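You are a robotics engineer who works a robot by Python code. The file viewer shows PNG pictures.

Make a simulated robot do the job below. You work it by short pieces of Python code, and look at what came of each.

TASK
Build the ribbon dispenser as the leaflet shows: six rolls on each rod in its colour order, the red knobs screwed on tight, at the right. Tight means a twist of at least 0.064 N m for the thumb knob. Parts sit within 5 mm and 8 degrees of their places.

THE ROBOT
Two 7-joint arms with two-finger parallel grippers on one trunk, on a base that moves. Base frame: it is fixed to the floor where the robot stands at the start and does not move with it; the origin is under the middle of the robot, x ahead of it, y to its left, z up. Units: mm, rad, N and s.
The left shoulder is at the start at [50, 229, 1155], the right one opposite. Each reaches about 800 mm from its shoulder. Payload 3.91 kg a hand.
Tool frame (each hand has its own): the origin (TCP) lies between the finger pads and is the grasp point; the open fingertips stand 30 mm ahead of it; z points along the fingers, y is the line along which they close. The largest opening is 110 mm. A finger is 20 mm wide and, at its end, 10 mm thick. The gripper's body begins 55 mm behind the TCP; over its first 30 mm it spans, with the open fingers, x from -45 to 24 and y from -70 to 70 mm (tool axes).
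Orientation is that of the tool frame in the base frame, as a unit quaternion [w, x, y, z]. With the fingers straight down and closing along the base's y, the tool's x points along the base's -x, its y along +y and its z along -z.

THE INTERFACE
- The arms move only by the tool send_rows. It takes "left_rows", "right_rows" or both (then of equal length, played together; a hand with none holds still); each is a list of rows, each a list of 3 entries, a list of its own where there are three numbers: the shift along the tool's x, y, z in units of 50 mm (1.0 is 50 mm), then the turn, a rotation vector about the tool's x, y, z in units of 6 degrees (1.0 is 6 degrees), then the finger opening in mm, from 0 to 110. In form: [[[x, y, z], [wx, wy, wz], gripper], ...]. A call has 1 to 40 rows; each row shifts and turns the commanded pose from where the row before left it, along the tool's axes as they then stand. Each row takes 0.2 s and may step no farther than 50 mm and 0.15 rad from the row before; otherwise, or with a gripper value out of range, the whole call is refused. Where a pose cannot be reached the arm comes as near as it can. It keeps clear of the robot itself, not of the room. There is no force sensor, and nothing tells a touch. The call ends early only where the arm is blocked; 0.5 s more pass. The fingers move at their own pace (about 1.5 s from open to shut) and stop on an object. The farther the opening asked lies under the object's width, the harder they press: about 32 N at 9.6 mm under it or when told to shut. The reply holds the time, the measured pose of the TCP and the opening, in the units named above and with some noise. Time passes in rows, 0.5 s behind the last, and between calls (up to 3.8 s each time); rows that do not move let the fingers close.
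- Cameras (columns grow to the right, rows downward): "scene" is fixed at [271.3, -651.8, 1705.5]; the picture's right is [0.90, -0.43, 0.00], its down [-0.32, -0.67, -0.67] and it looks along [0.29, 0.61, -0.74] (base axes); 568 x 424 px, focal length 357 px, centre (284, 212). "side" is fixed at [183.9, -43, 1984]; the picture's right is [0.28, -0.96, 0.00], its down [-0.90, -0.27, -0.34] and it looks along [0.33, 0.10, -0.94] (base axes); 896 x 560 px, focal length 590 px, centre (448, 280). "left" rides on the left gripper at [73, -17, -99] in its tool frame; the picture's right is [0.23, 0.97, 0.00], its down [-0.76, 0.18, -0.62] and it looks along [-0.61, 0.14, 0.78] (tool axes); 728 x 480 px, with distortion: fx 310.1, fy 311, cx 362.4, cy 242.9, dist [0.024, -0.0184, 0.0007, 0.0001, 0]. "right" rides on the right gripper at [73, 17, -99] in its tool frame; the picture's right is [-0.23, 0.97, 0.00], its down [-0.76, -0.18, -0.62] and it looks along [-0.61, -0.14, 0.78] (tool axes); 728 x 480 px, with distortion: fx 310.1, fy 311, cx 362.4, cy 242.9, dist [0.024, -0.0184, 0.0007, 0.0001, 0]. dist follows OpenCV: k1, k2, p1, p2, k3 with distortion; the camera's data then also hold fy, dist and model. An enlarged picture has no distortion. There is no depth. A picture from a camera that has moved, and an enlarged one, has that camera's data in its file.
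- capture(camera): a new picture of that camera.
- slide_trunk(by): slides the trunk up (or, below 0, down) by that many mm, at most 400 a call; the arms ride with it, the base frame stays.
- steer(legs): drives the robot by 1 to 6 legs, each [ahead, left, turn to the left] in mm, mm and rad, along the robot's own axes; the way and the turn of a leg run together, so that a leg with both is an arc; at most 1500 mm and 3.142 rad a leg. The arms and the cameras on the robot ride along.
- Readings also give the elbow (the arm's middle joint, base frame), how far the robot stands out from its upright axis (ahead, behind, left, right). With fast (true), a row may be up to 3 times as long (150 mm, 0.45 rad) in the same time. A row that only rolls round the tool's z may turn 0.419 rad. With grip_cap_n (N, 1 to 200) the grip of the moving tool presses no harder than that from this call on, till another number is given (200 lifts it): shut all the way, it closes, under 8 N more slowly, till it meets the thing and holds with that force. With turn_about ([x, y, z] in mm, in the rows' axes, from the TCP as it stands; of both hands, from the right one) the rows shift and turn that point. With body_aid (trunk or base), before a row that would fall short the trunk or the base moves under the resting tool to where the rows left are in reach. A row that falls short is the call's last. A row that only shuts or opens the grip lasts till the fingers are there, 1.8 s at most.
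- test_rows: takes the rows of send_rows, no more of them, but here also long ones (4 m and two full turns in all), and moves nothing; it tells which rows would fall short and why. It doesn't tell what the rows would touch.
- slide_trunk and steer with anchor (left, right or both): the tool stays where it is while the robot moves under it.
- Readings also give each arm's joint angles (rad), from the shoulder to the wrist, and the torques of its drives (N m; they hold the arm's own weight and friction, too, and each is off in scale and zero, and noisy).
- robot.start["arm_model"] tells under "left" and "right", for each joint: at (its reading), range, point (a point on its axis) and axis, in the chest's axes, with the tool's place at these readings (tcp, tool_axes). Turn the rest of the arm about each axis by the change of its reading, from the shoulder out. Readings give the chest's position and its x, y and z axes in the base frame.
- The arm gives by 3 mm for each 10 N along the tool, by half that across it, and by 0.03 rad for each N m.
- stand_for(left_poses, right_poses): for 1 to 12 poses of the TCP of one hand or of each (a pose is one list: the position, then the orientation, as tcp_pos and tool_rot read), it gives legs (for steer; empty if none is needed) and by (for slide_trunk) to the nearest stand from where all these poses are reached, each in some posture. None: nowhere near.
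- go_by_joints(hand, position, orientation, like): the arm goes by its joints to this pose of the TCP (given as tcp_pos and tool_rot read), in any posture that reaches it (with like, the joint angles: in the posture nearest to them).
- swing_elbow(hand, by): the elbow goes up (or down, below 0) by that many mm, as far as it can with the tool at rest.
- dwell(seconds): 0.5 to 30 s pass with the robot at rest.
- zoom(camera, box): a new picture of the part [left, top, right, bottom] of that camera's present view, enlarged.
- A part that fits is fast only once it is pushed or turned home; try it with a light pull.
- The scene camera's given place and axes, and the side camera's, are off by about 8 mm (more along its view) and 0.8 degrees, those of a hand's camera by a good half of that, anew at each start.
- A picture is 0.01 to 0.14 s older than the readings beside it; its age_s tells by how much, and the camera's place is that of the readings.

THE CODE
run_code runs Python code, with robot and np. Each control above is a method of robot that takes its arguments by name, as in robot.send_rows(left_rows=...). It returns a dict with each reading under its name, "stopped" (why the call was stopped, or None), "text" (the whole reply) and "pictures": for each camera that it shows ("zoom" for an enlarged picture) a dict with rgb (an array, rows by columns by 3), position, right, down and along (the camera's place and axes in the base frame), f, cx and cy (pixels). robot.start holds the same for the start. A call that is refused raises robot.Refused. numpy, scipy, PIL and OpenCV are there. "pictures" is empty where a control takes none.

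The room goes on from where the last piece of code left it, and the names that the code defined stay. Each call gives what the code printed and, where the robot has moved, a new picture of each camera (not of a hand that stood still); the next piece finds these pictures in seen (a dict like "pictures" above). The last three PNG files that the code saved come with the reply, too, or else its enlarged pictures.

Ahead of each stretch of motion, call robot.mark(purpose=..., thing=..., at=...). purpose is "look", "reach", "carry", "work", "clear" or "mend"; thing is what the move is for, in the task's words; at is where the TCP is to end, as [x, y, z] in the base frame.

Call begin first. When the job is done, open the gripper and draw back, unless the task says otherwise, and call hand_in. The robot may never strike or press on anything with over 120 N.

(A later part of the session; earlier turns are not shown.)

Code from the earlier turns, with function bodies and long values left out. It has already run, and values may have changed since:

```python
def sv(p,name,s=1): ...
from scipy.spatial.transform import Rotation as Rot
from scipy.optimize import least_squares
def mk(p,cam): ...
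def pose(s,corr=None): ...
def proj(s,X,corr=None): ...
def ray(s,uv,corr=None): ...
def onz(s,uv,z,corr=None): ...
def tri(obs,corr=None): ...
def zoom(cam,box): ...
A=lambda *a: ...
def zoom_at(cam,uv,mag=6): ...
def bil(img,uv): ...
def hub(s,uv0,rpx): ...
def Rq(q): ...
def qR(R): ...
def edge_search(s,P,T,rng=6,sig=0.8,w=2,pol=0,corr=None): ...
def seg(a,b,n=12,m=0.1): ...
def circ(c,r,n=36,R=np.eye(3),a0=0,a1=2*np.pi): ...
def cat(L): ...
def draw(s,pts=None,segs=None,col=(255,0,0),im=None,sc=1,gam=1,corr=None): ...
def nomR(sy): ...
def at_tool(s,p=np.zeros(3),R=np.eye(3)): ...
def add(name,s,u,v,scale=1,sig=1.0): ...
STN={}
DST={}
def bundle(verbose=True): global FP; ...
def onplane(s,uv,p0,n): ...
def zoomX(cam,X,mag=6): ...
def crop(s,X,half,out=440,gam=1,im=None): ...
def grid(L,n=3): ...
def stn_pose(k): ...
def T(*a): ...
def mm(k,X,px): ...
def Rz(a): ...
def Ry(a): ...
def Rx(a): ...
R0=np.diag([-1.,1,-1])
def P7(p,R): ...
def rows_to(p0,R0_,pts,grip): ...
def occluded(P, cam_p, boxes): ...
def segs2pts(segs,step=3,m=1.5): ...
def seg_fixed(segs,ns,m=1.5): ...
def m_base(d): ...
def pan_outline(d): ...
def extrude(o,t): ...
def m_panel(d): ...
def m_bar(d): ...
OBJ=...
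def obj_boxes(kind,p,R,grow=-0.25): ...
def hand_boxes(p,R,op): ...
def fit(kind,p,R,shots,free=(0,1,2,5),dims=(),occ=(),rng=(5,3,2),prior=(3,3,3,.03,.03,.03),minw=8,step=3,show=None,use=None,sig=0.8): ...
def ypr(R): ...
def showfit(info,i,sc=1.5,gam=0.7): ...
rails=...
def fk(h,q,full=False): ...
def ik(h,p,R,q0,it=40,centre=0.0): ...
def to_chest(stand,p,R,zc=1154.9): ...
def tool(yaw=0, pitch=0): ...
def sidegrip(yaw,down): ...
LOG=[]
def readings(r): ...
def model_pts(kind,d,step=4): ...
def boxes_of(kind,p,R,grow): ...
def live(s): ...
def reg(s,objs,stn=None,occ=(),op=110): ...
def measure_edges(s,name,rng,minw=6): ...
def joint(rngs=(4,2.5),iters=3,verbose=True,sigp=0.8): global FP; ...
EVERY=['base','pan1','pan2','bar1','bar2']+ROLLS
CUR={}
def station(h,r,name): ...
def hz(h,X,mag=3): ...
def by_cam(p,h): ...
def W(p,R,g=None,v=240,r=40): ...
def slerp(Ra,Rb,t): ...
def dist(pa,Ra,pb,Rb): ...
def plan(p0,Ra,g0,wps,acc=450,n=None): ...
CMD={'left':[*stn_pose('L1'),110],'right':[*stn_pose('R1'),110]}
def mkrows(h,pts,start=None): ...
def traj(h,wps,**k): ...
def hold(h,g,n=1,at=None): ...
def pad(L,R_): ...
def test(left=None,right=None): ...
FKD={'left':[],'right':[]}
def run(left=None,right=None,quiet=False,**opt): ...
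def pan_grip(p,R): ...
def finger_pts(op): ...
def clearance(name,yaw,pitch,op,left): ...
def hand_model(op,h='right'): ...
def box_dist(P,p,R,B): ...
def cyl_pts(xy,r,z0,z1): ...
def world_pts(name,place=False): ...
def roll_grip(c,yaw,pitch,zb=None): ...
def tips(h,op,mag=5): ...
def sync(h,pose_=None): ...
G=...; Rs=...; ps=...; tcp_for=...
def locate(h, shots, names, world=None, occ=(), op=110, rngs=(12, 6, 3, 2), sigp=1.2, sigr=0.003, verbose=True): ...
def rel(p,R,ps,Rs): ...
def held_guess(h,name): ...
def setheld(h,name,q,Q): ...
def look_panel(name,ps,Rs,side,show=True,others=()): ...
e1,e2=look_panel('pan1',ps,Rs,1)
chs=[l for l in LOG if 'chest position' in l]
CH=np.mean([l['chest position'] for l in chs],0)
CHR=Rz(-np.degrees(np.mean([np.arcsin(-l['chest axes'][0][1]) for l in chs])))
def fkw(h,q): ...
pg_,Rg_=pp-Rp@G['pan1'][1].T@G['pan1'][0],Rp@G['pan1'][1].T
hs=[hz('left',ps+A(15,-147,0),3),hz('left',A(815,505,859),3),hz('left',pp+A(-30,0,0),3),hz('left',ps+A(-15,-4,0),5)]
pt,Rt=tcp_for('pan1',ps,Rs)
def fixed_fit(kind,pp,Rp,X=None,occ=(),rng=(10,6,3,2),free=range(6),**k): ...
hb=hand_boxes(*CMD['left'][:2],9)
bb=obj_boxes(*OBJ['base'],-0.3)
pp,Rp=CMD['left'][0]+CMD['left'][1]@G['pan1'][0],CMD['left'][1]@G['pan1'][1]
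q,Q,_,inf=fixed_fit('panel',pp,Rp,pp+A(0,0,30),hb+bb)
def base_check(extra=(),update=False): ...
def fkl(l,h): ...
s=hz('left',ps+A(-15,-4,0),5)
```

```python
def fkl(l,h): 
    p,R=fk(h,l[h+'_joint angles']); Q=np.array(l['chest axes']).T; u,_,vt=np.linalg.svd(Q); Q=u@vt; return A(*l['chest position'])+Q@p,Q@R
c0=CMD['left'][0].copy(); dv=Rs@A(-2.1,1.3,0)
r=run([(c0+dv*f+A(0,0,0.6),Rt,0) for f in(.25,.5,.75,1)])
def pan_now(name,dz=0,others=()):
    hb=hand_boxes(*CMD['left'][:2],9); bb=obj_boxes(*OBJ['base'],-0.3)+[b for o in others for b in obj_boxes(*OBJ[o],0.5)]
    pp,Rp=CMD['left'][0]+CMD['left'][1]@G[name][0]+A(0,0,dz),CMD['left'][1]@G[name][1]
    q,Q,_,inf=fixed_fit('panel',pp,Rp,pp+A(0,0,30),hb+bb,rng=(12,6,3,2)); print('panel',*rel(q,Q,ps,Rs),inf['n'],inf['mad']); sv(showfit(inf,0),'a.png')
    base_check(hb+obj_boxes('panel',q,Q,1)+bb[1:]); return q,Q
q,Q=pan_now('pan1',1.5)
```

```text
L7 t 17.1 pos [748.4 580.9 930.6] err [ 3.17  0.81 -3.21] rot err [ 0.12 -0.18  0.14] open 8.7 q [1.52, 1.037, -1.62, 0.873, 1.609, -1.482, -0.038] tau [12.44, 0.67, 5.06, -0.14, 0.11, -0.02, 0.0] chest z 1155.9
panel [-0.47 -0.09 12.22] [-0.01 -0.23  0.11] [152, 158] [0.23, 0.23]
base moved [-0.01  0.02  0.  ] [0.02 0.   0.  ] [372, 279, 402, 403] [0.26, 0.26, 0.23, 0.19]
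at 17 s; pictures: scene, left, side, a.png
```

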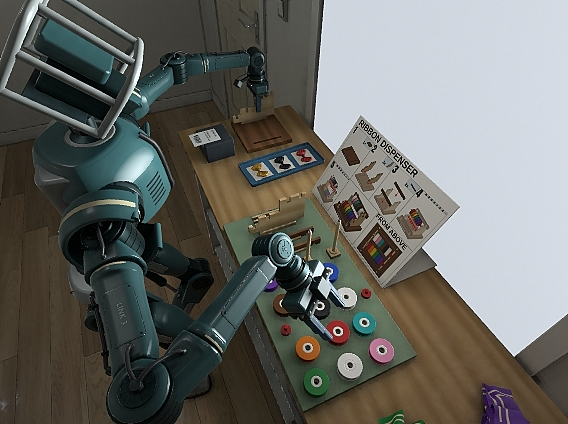

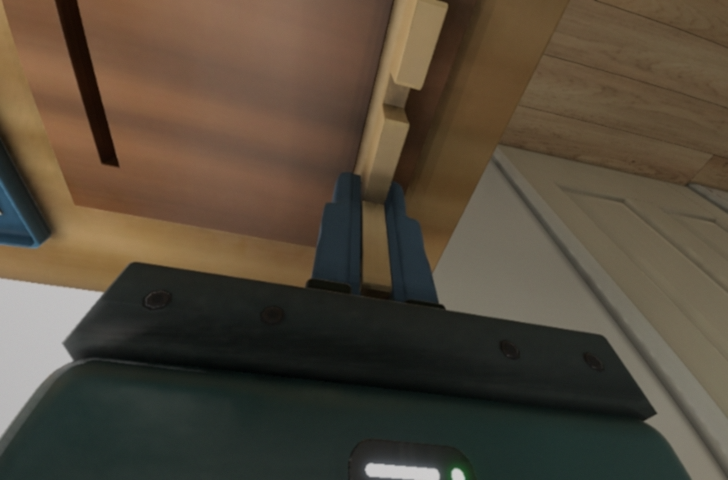

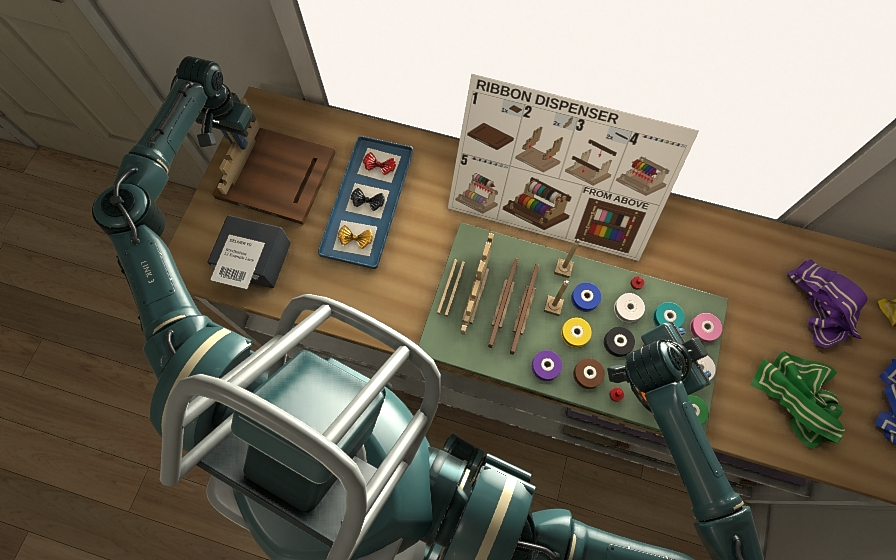

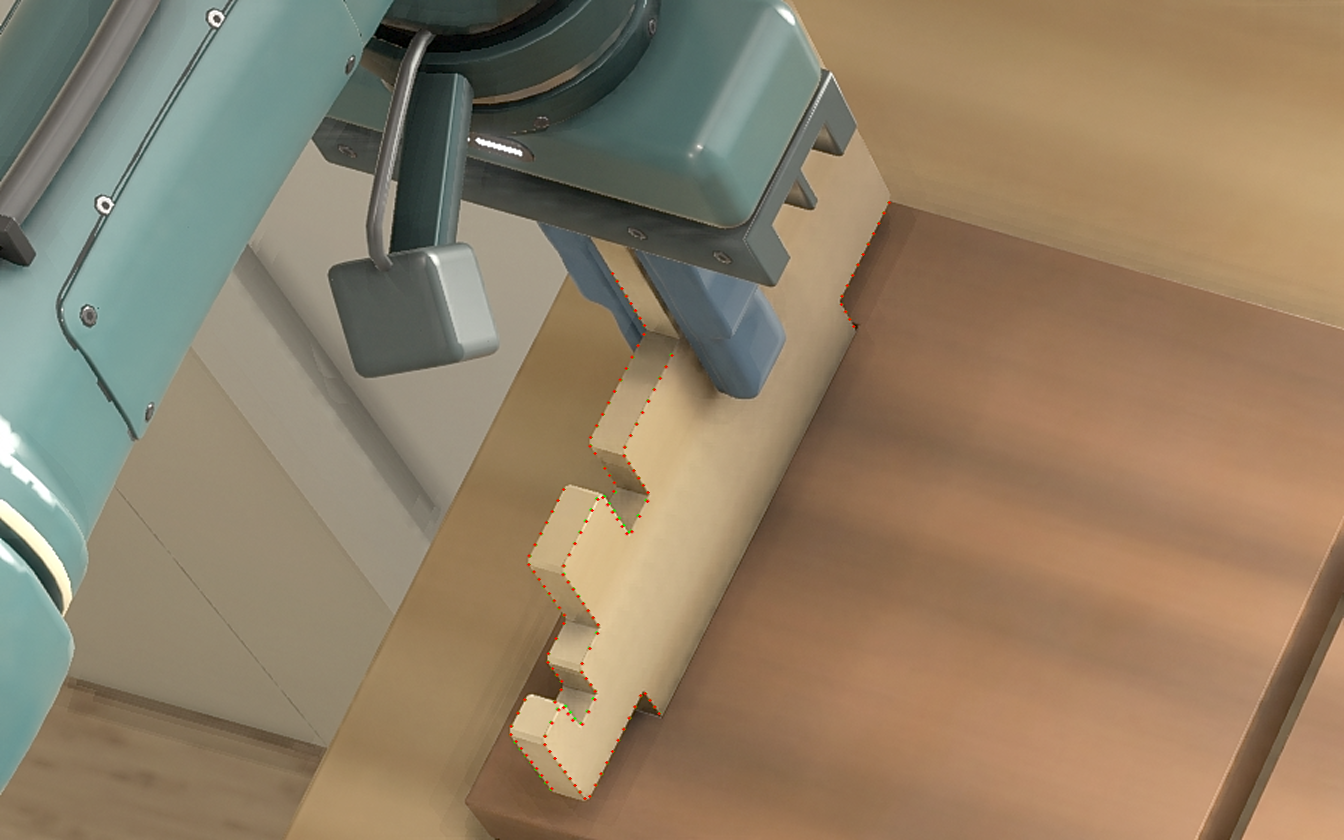

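```python
c0=CMD['left'][0].copy()
robot.mark(purpose='work',thing='side panel',at=(c0-A(0,0,12)).round(1).tolist())
r=run([(c0+A(0,0,-z),Rt,0) for z in(3,7,11,14,16.5,17.5)])
q,Q=pan_now('pan1',4.5)
```

```text
L8 t 18.4 pos [747.4 579.  917.6] err [ 2.17 -1.09  1.29] rot err [0.35 0.04 0.02] open 8.7 q [1.491, 1.026, -1.616, 0.86, 1.607, -1.459, -0.042] tau [7.71, -0.3, 3.23, 0.13, 0.21, 0.3, 0.01] chest z 1157.9
panel [-0.88 -0.64  0.9 ] [ 0.01 -0.1   0.34] [132, 147] [0.26, 0.22]
base moved [-0.21 -0.02  0.  ] [0.11 0.   0.  ] [373, 273, 389, 389] [0.27, 0.28, 0.22, 0.18]
at 18 s; pictures: scene, left, side, a.png
```

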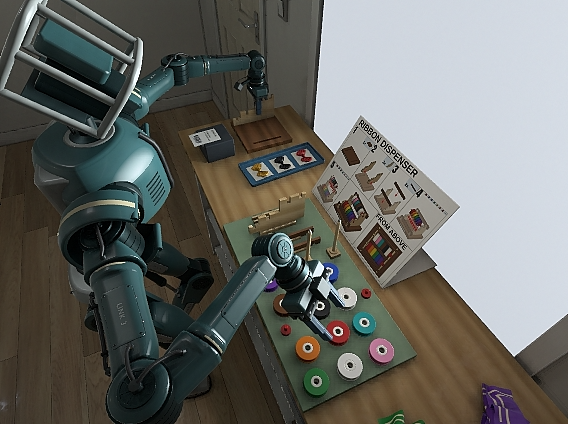

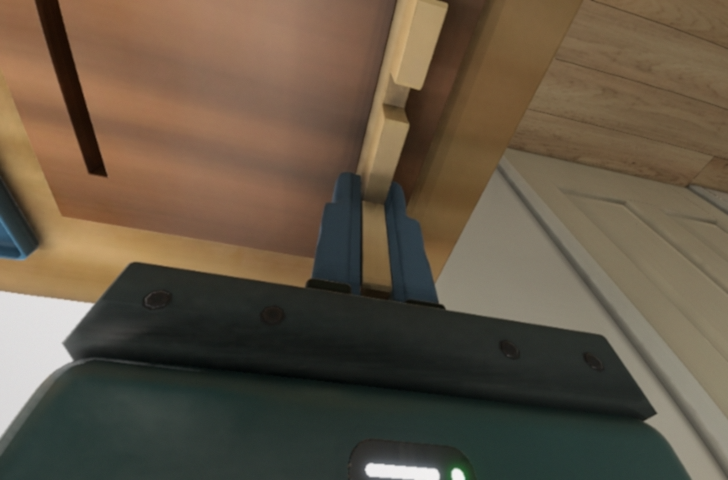

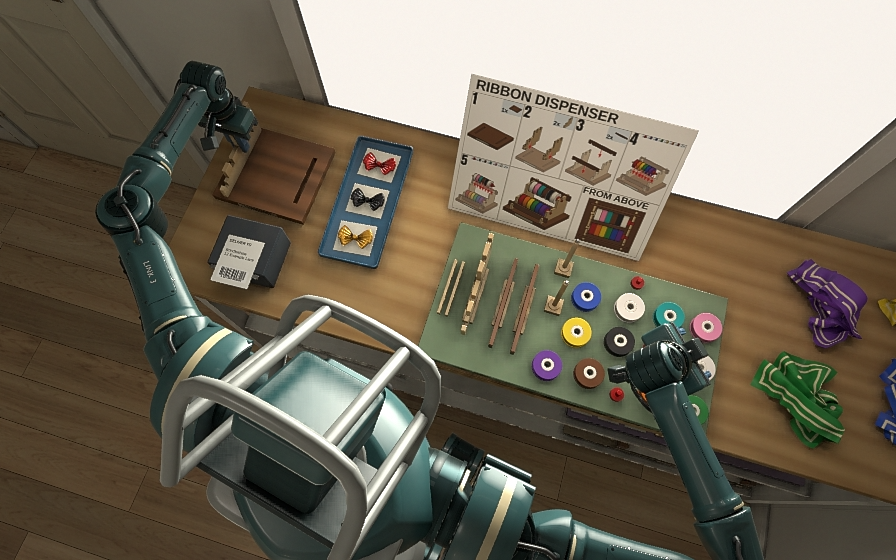

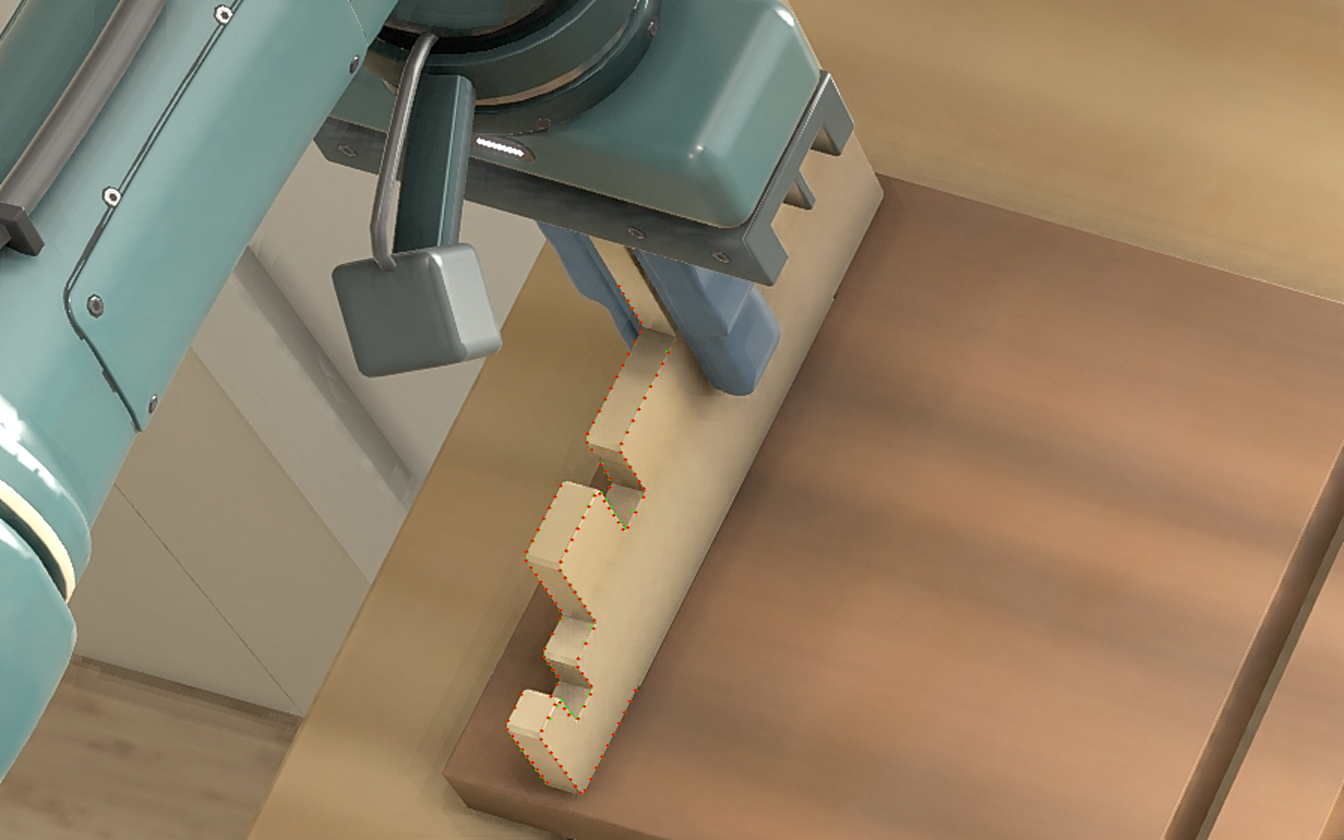

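```python
cp=CMD['left'][0].copy()
r=run([(cp+A(0.3,0,z),Rt,0) for z in(3,6,8,9.2)])
q,Q=pan_now('pan1',0)
hb=hand_boxes(*CMD['left'][:2],9)
sh=[zoomX(c,X) for c in('side','scene') for X in (OBJ['base'][1]+A(0,-60,0),OBJ['base'][1]+A(0,60,0))]
qb,Qb,_,inf=fit(*OBJ['base'],sh,free=range(6),occ=hb+obj_boxes('panel',q,Q,1),rng=(10,6,4,2),minw=5); print('base',*rel(qb,Qb,*OBJ['base'][1:]),inf['n'],inf['mad'])
sv(sh[3],'b.png',2.2)
```

```text
L9 t 19.5 pos [747.9 581.4 923.1] err [ 2.37  1.31 -2.41] rot err [0.35 0.16 0.14] open 8.7 q [1.499, 1.026, -1.613, 0.859, 1.604, -1.473, -0.044] tau [13.03, 1.37, 5.09, 0.01, -0.02, -0.02, 0.02] chest z 1155.9
panel [-0.52  0.24  4.24] [0.05 0.16 0.23] [145, 155] [0.23, 0.23]
base moved [-0.2   0.05  0.  ] [0.11 0.   0.  ] [371, 278, 395, 393] [0.27, 0.24, 0.23, 0.19]
base [-0.13  0.16 -0.15] [ 0.12 -0.01  0.03] [371, 278, 394, 392] [0.21, 0.23, 0.18, 0.19]
at 20 s; pictures: scene, left, side, a.png, b.png
```

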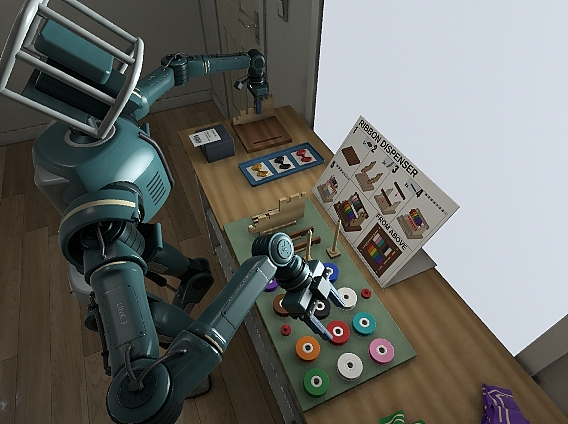

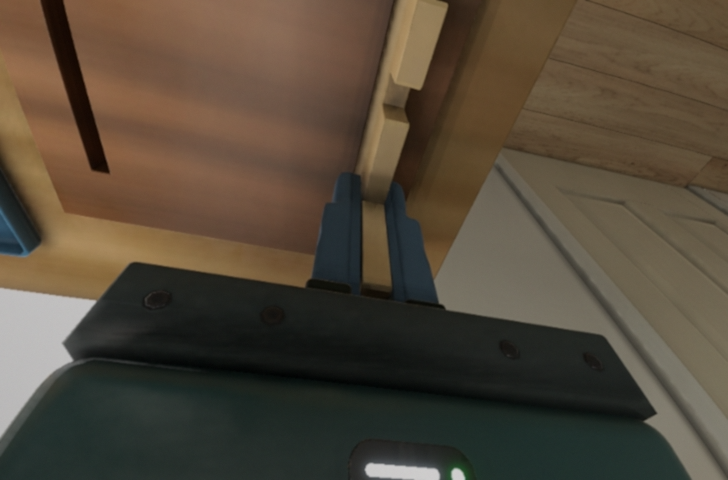

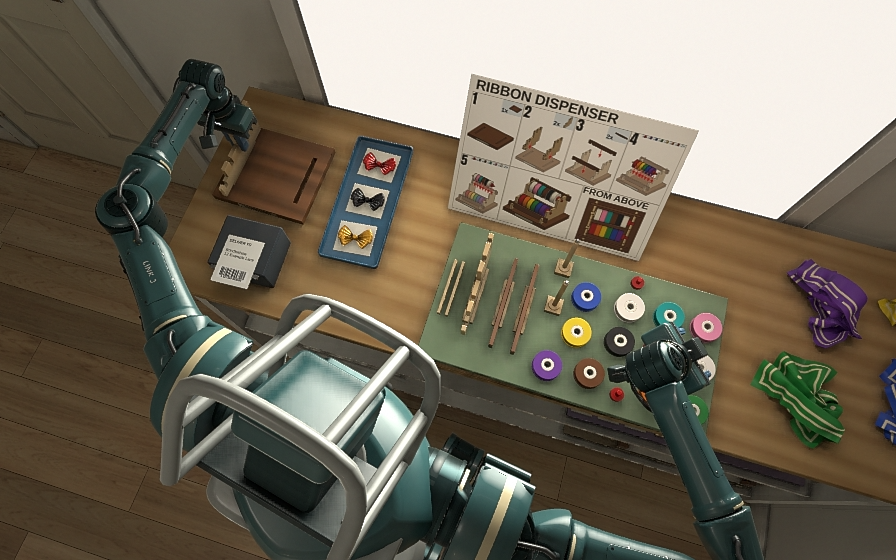

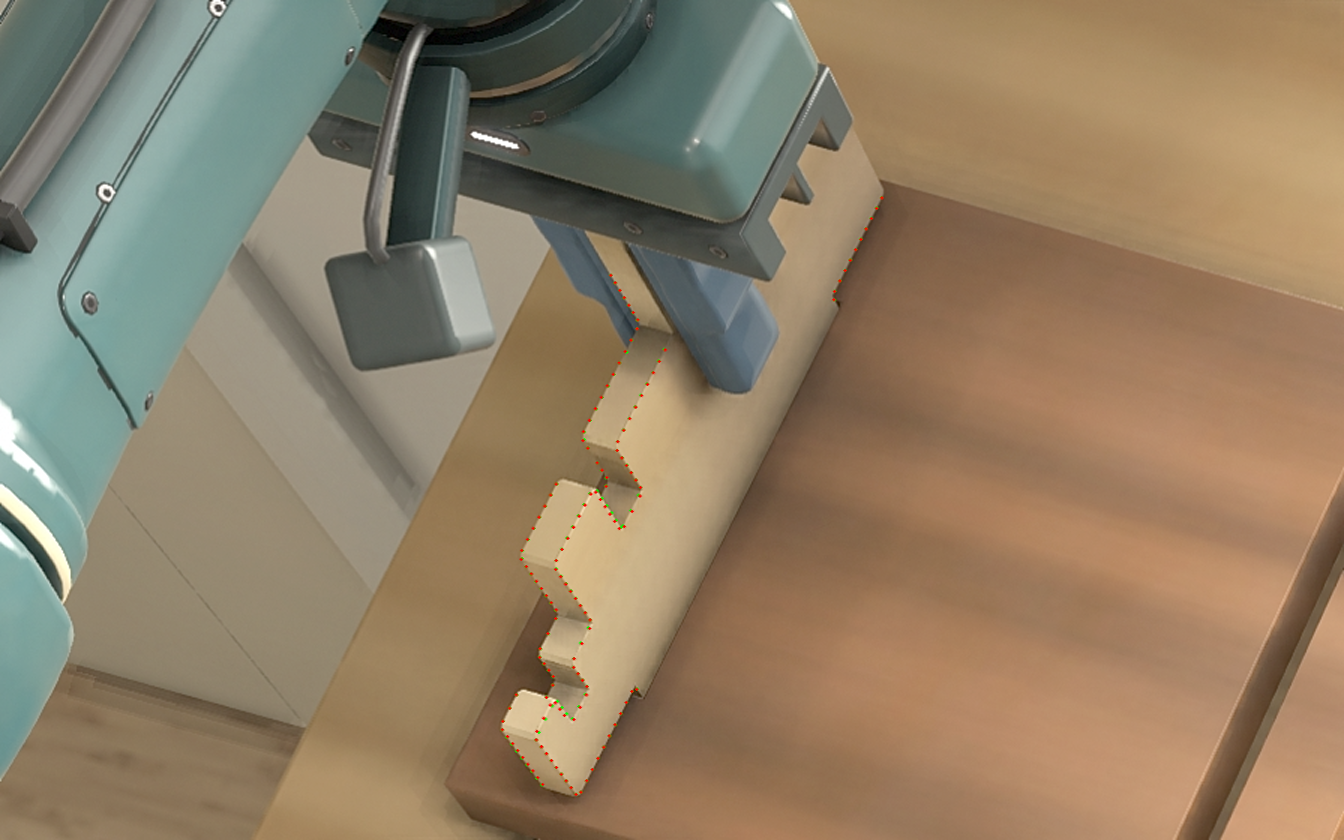

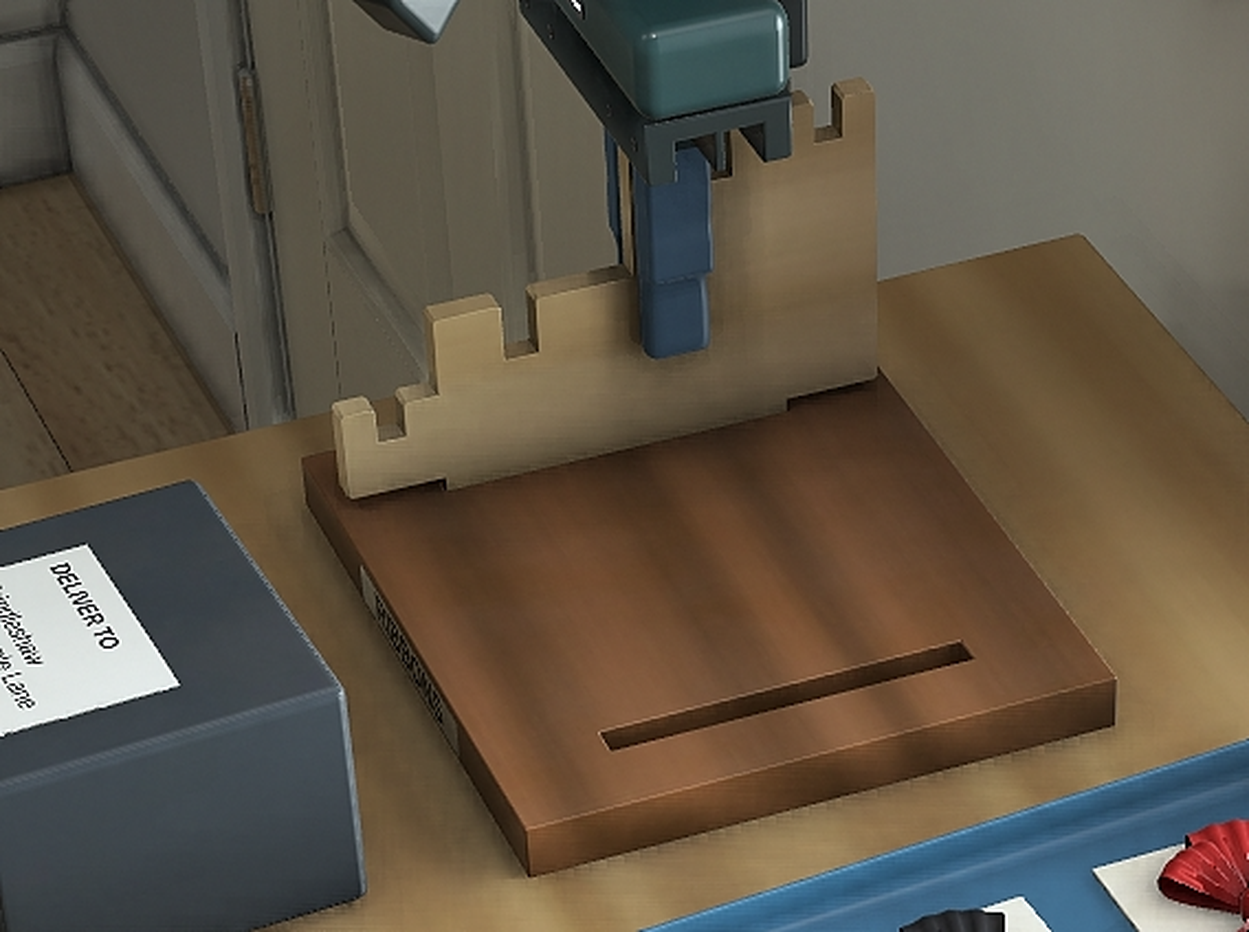

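```python
r=run([(cp+A(0.4,0,z),Rt,0) for z in(6,2,-2,-5,-7,-8)])
q,Q=pan_now('pan1',13)
s=zoomX('scene',ps+A(-60,0,5)); s2_=zoomX('side',ps+A(-60,0,5)); sv(grid([crop(s,ps+A(-70,0,3),70,600),crop(s,ps+A(70,0,3),70,600)],2),'b.png')
```

```text
L10 t 20.9 pos [747.7 581.7 919.7] err [ 2.07  1.61 11.39] rot err [0.24 0.05 0.14] open 8.7 q [1.527, 1.019, -1.684, 0.843, 1.653, -1.445, -0.054] tau [1.78, -1.03, -0.46, 0.53, 0.3, 0.25, 0.06] chest z 1154.4
panel [-1.01  0.28  0.75] [ 0.11 -0.04  0.31] [130, 152] [0.25, 0.28]
base moved [-0.26  0.08  0.  ] [0.14 0.   0.  ] [373, 275, 391, 396] [0.28, 0.25, 0.21, 0.18]
at 21 s; pictures: scene, left, side, a.png, b.png
```

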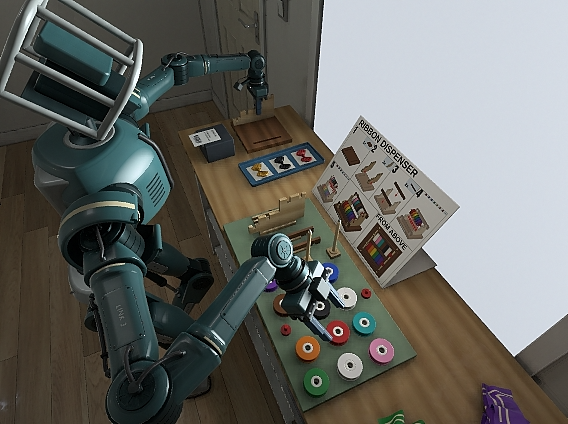

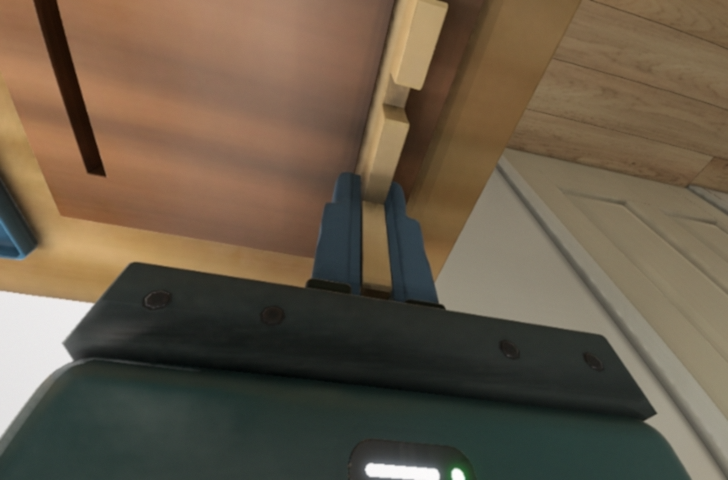

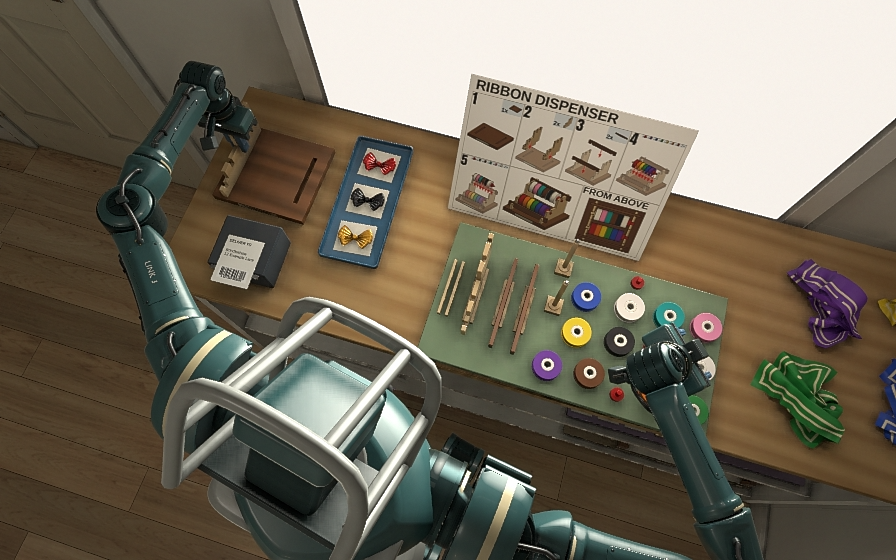

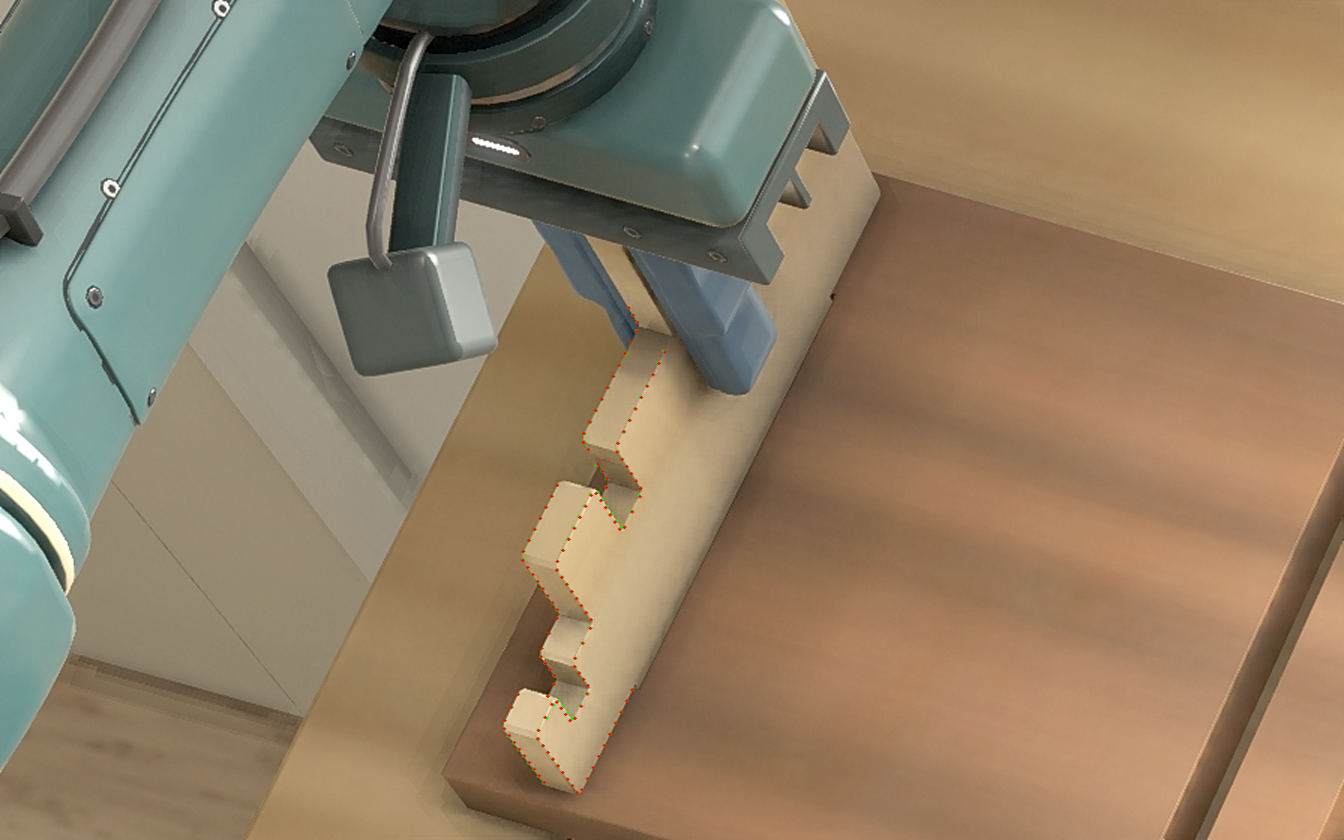

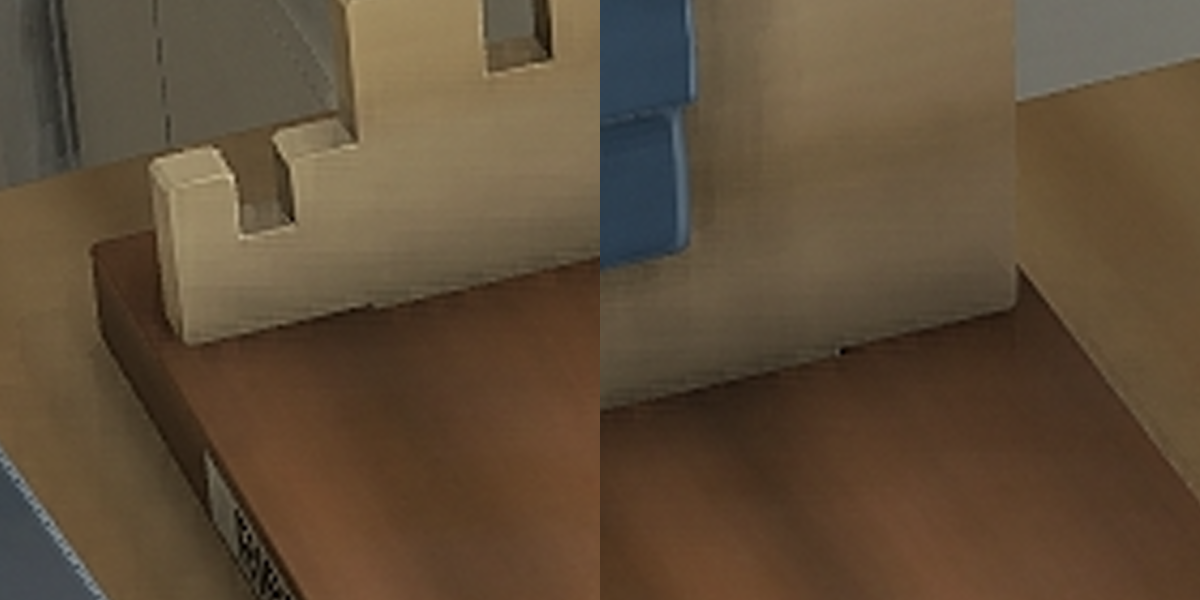

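```python
HIST={'left':[],'right':[]}
def sync(h,pose_=None,say=True):
    p,R=pose_ or stn_pose(CUR[h]); S=R@CMD[h][1].T
    if say: print('sync',h,p-CMD[h][0],np.degrees(Rot.from_matrix(S).as_rotvec()))
    for e in HIST[h]: e[0],e[1]=p+S@(e[0]-CMD[h][0]),S@e[1]
    CMD[h][0],CMD[h][1]=p.copy(),R.copy()
def note(h,w=1.0): HIST[h].append([CMD[h][0].copy(),CMD[h][1].copy(),CUR[h],w])
def resync(h,last=25):
    H=HIST[h][-last:]; c=CMD[h][0]
    def f(x):
        S=Rot.from_rotvec(x[3:]).as_matrix(); r=[]
        for p,R,k,w in H:
            pm,Rm=stn_pose(k); r+=[w*(c+x[:3]+S@(p-c)-pm)/1.0,w*Rot.from_matrix(S@R@Rm.T).as_rotvec()/0.003]
        return np.concatenate(r)
    x=least_squares(f,np.zeros(6),x_scale=[1,1,1,.003,.003,.003]).x
    sync(h,(c+x[:3],Rot.from_rotvec(x[3:]).as_matrix()@CMD[h][1]),say=False)
OBJ['pan1']=('panel',q,Q)
Rc=CMD['left'][1]; c0=CMD['left'][0]+A(0,0,13.5)
pg,Rg=pan_grip(*OBJ['pan2'][1:])
robot.mark(purpose='clear',thing='side panel',at=(c0+A(0,0,90)).round(1).tolist())
t=[(c0-A(0,0,7),Rc,0),(c0-A(0,0,1),Rc,0),(c0,Rc,34),(c0,Rc,34)]
t2=plan(c0,Rc,34,[W(c0+A(0,0,100),Rc,r=25),W(pg+A(12,40,100),Rg,r=40),W(pg+A(0,0,85),Rg,r=15),W(pg+A(0,0,30),Rg,v=150)])
k=4
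r=run(t+t2[:k],quiet=True) if False else None
print(test(t+t2),len(t2))
r=run(t,quiet=True)
robot.mark(purpose='reach',thing='side panel',at=pg.round(1).tolist())
r=run(t2)
EVERY2=[o for o in EVERY if o not in('pan1','base')]
hs=[hz('left',A(540,4,920),3),hz('left',A(620,-70,880),3),hz('left',A(560,-70,880),3)]
B=locate('left',hs,['bar1','bar2','pan2'],op=34,rngs=(20,12,6,3,2)); note('left')
print(stn_pose(CUR['left'])[0]-CMD['left'][0])
```

```text
every row is in reach 19
L12 t 26.4 pos [591.7   6.  960.5] err [ 6.59  1.81 -5.46] rot err [0.23 0.11 0.14] open 33.7 q [1.635, 0.124, -1.665, 1.459, 1.646, -1.494, 1.456] tau [13.45, -0.05, 6.36, -0.03, -0.01, 0.11, 0.02] chest z 1155.4
L12 d [-0.53 -0.75  1.54] [-0.08 -0.1  -0.13] n 280 mad 0.32 tcp [591.17   5.25 962.04]
[ 6.06  1.06 -3.92]
at 26 s; pictures: scene, left, side, 234_zoom.png, 235_zoom.png, 236_zoom.png
```

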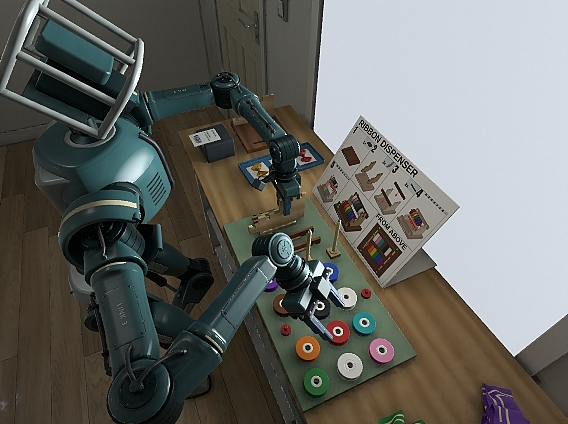

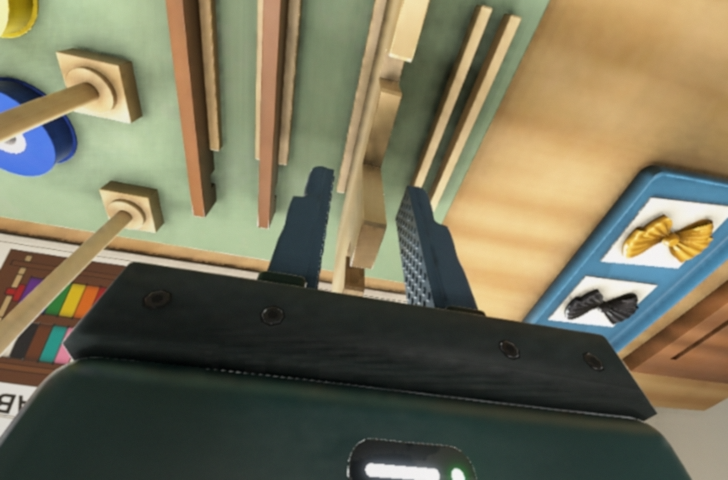

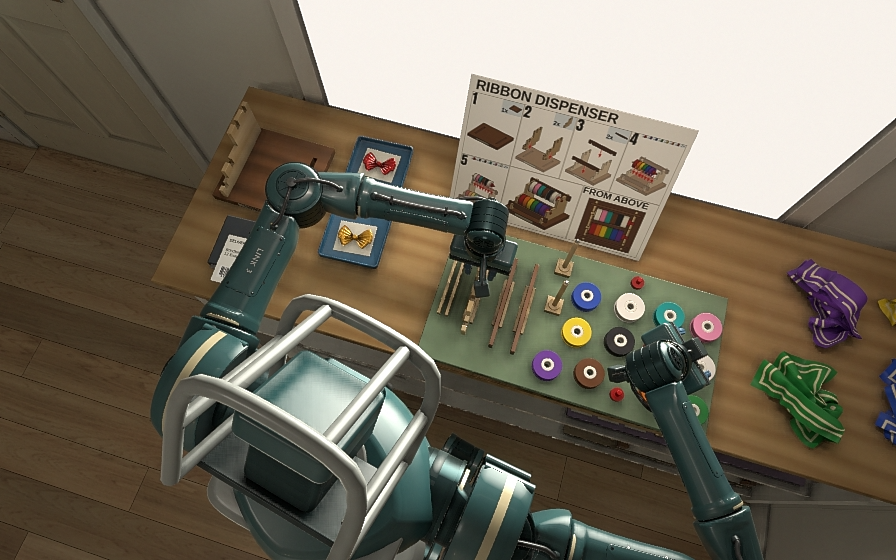

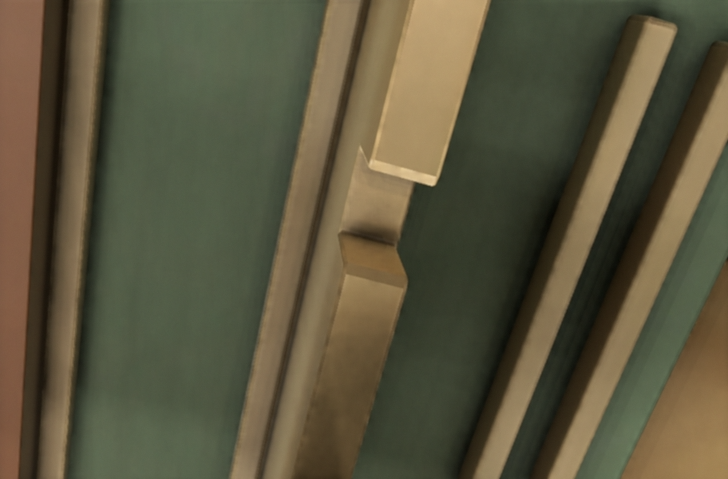

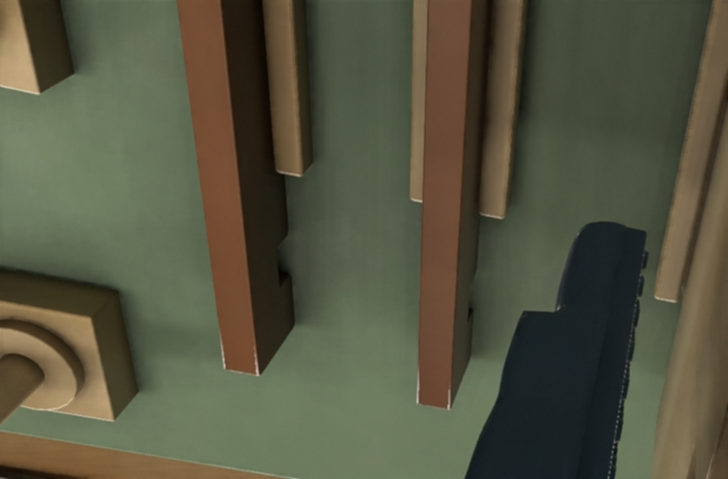

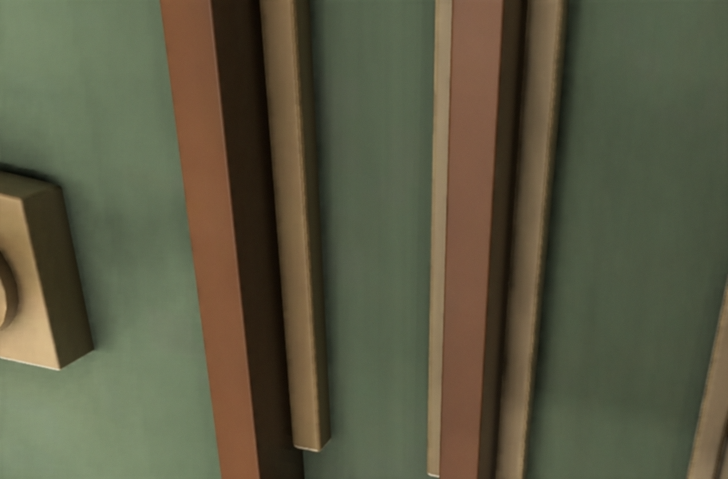

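```python
syncs={'L2':(A(-1.1,1.39,0.45),A(-0.03,0.13,0.1)),'L4':(A(-0.6,0.02,1.74),A(-0.01,-0.09,-0.41)),'L5':(A(0.08,-1.09,0.13),A(-0.15,-0.18,0.16))}
H=[]
for k,q_,c,cmd in FKD['left']:
    if k in('L2','L3','L4','L5','L7','L9','L12'): H.append([cmd[0].copy(),cmd[1].copy(),k,1.0 if k in('L2','L4','L5','L12') else 0.5])
    if k in syncs:
        d,w=syncs[k]; S=Rot.from_rotvec(np.radians(w)).as_matrix()
        for e in H: e[0],e[1]=cmd[0]+d+S@(e[0]-cmd[0]),S@e[1]
HIST['left']=H; c_=CMD['left'][0].copy(); resync('left'); print(CMD['left'][0]-c_)
def histres(h,n=12):
    for p,R,k,w in HIST[h][-n:]:
        pm,Rm=stn_pose(k); print(k,pm.round(0),pm-p,np.degrees(Rot.from_matrix(Rm@R.T).as_rotvec()))
histres('left')
```

```text
[ 3.66  0.36 -2.79]
L2 [ 585.   57. 1016.] [-0.4  -0.02  0.06] [-0.05  0.17  0.05]
L3 [590.  57. 936.] [ 2.65  0.92 -0.34] [-0.04  0.29  0.11]
L4 [745. 578. 943.] [-1.66  0.09  0.95] [-0.05  0.08 -0.36]
L5 [747. 577. 938.] [-1.6  -1.02  1.08] [-0.2 -0.1 -0.2]
L7 [748. 581. 931.] [ 1.6  -0.22 -2.15] [-0.08 -0.28 -0.06]
L9 [748. 581. 923.] [ 0.82  0.25 -1.35] [ 0.15  0.06 -0.06]
L12 [591.   5. 962.] [ 2.4   0.7  -1.13] [-0.05 -0.09 -0.19]
at 26 s; pictures: none, as the robot has not moved
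```

```python
def offset(h): return stn_pose(CUR[h])[0]-CMD[h][0]
off=offset('left'); print(off)
t=traj('left',[W(pg-off,Rg,v=110)]); t+=hold('left',0,at=t[-1]); r=run(t)
assert 5<r['left_opening']<10
hs=[hz('left',A(540,4,920),3),hz('left',A(620,-70,880),3),hz('left',A(560,-70,880),3)]
DST[CUR['left']]=np.r_[pg-STN[CUR['left']][0],0,0,0]
B=locate('left',hs[1:],['bar1','bar2'],world=['bar1','bar2','pan2'],op=9,rngs=(12,6,3,2)); note('left')
hb=hand_boxes(*stn_pose(CUR['left']),9)
q,Q,_,inf=fit(*OBJ['pan2'],[live(hs[0]),zoomX('scene',OBJ['pan2'][1]+A(0,0,30)),zoomX('side',OBJ['pan2'][1]+A(-30,0,30))],free=range(6),occ=hb[:1]+hb[2:]+rails,rng=(10,5,2)); print(*rel(q,Q,*OBJ['pan2'][1:]),inf['n'],inf['mad'])
p_,R_=stn_pose(CUR['left']); G['pan2']=(R_.T@(q-p_),R_.T@Q); print(G['pan2'][0],ypr(G['pan2'][1]@R0),G['pan1'][0],ypr(G['pan1'][1]@R0))
```

```text
[ 2.4   0.7  -1.13]
L13 t 28.1 pos [584.7   3.  935.3] err [ 1.98 -0.49 -1.79] rot err [ 0.23 -0.    0.14] open 8.7 q [1.593, 0.12, -1.691, 1.478, 1.604, -1.459, 1.48] tau [13.88, -0.12, 6.51, 0.07, 0.1, 0.08, -0.02] chest z 1155.4
L13 d [-0.86  1.51  1.33] [-0.19 -0.05 -0.13] n 196 mad 0.24 tcp [583.84   4.51 936.63]
[-0.03  0.15 -0.17] [ 0.06 -0.    0.11] [40, 146, 113] [0.52, 0.32, 0.44]
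[15.81 -0.12 60.82] [-0.04  0.06 -0.12] [18.6  -0.67 60.68] [ 0.11 -0.07 -0.01]
at 28 s; pictures: scene, left, side, 241_zoom.png, 242_zoom.png, 243_zoom.png
```

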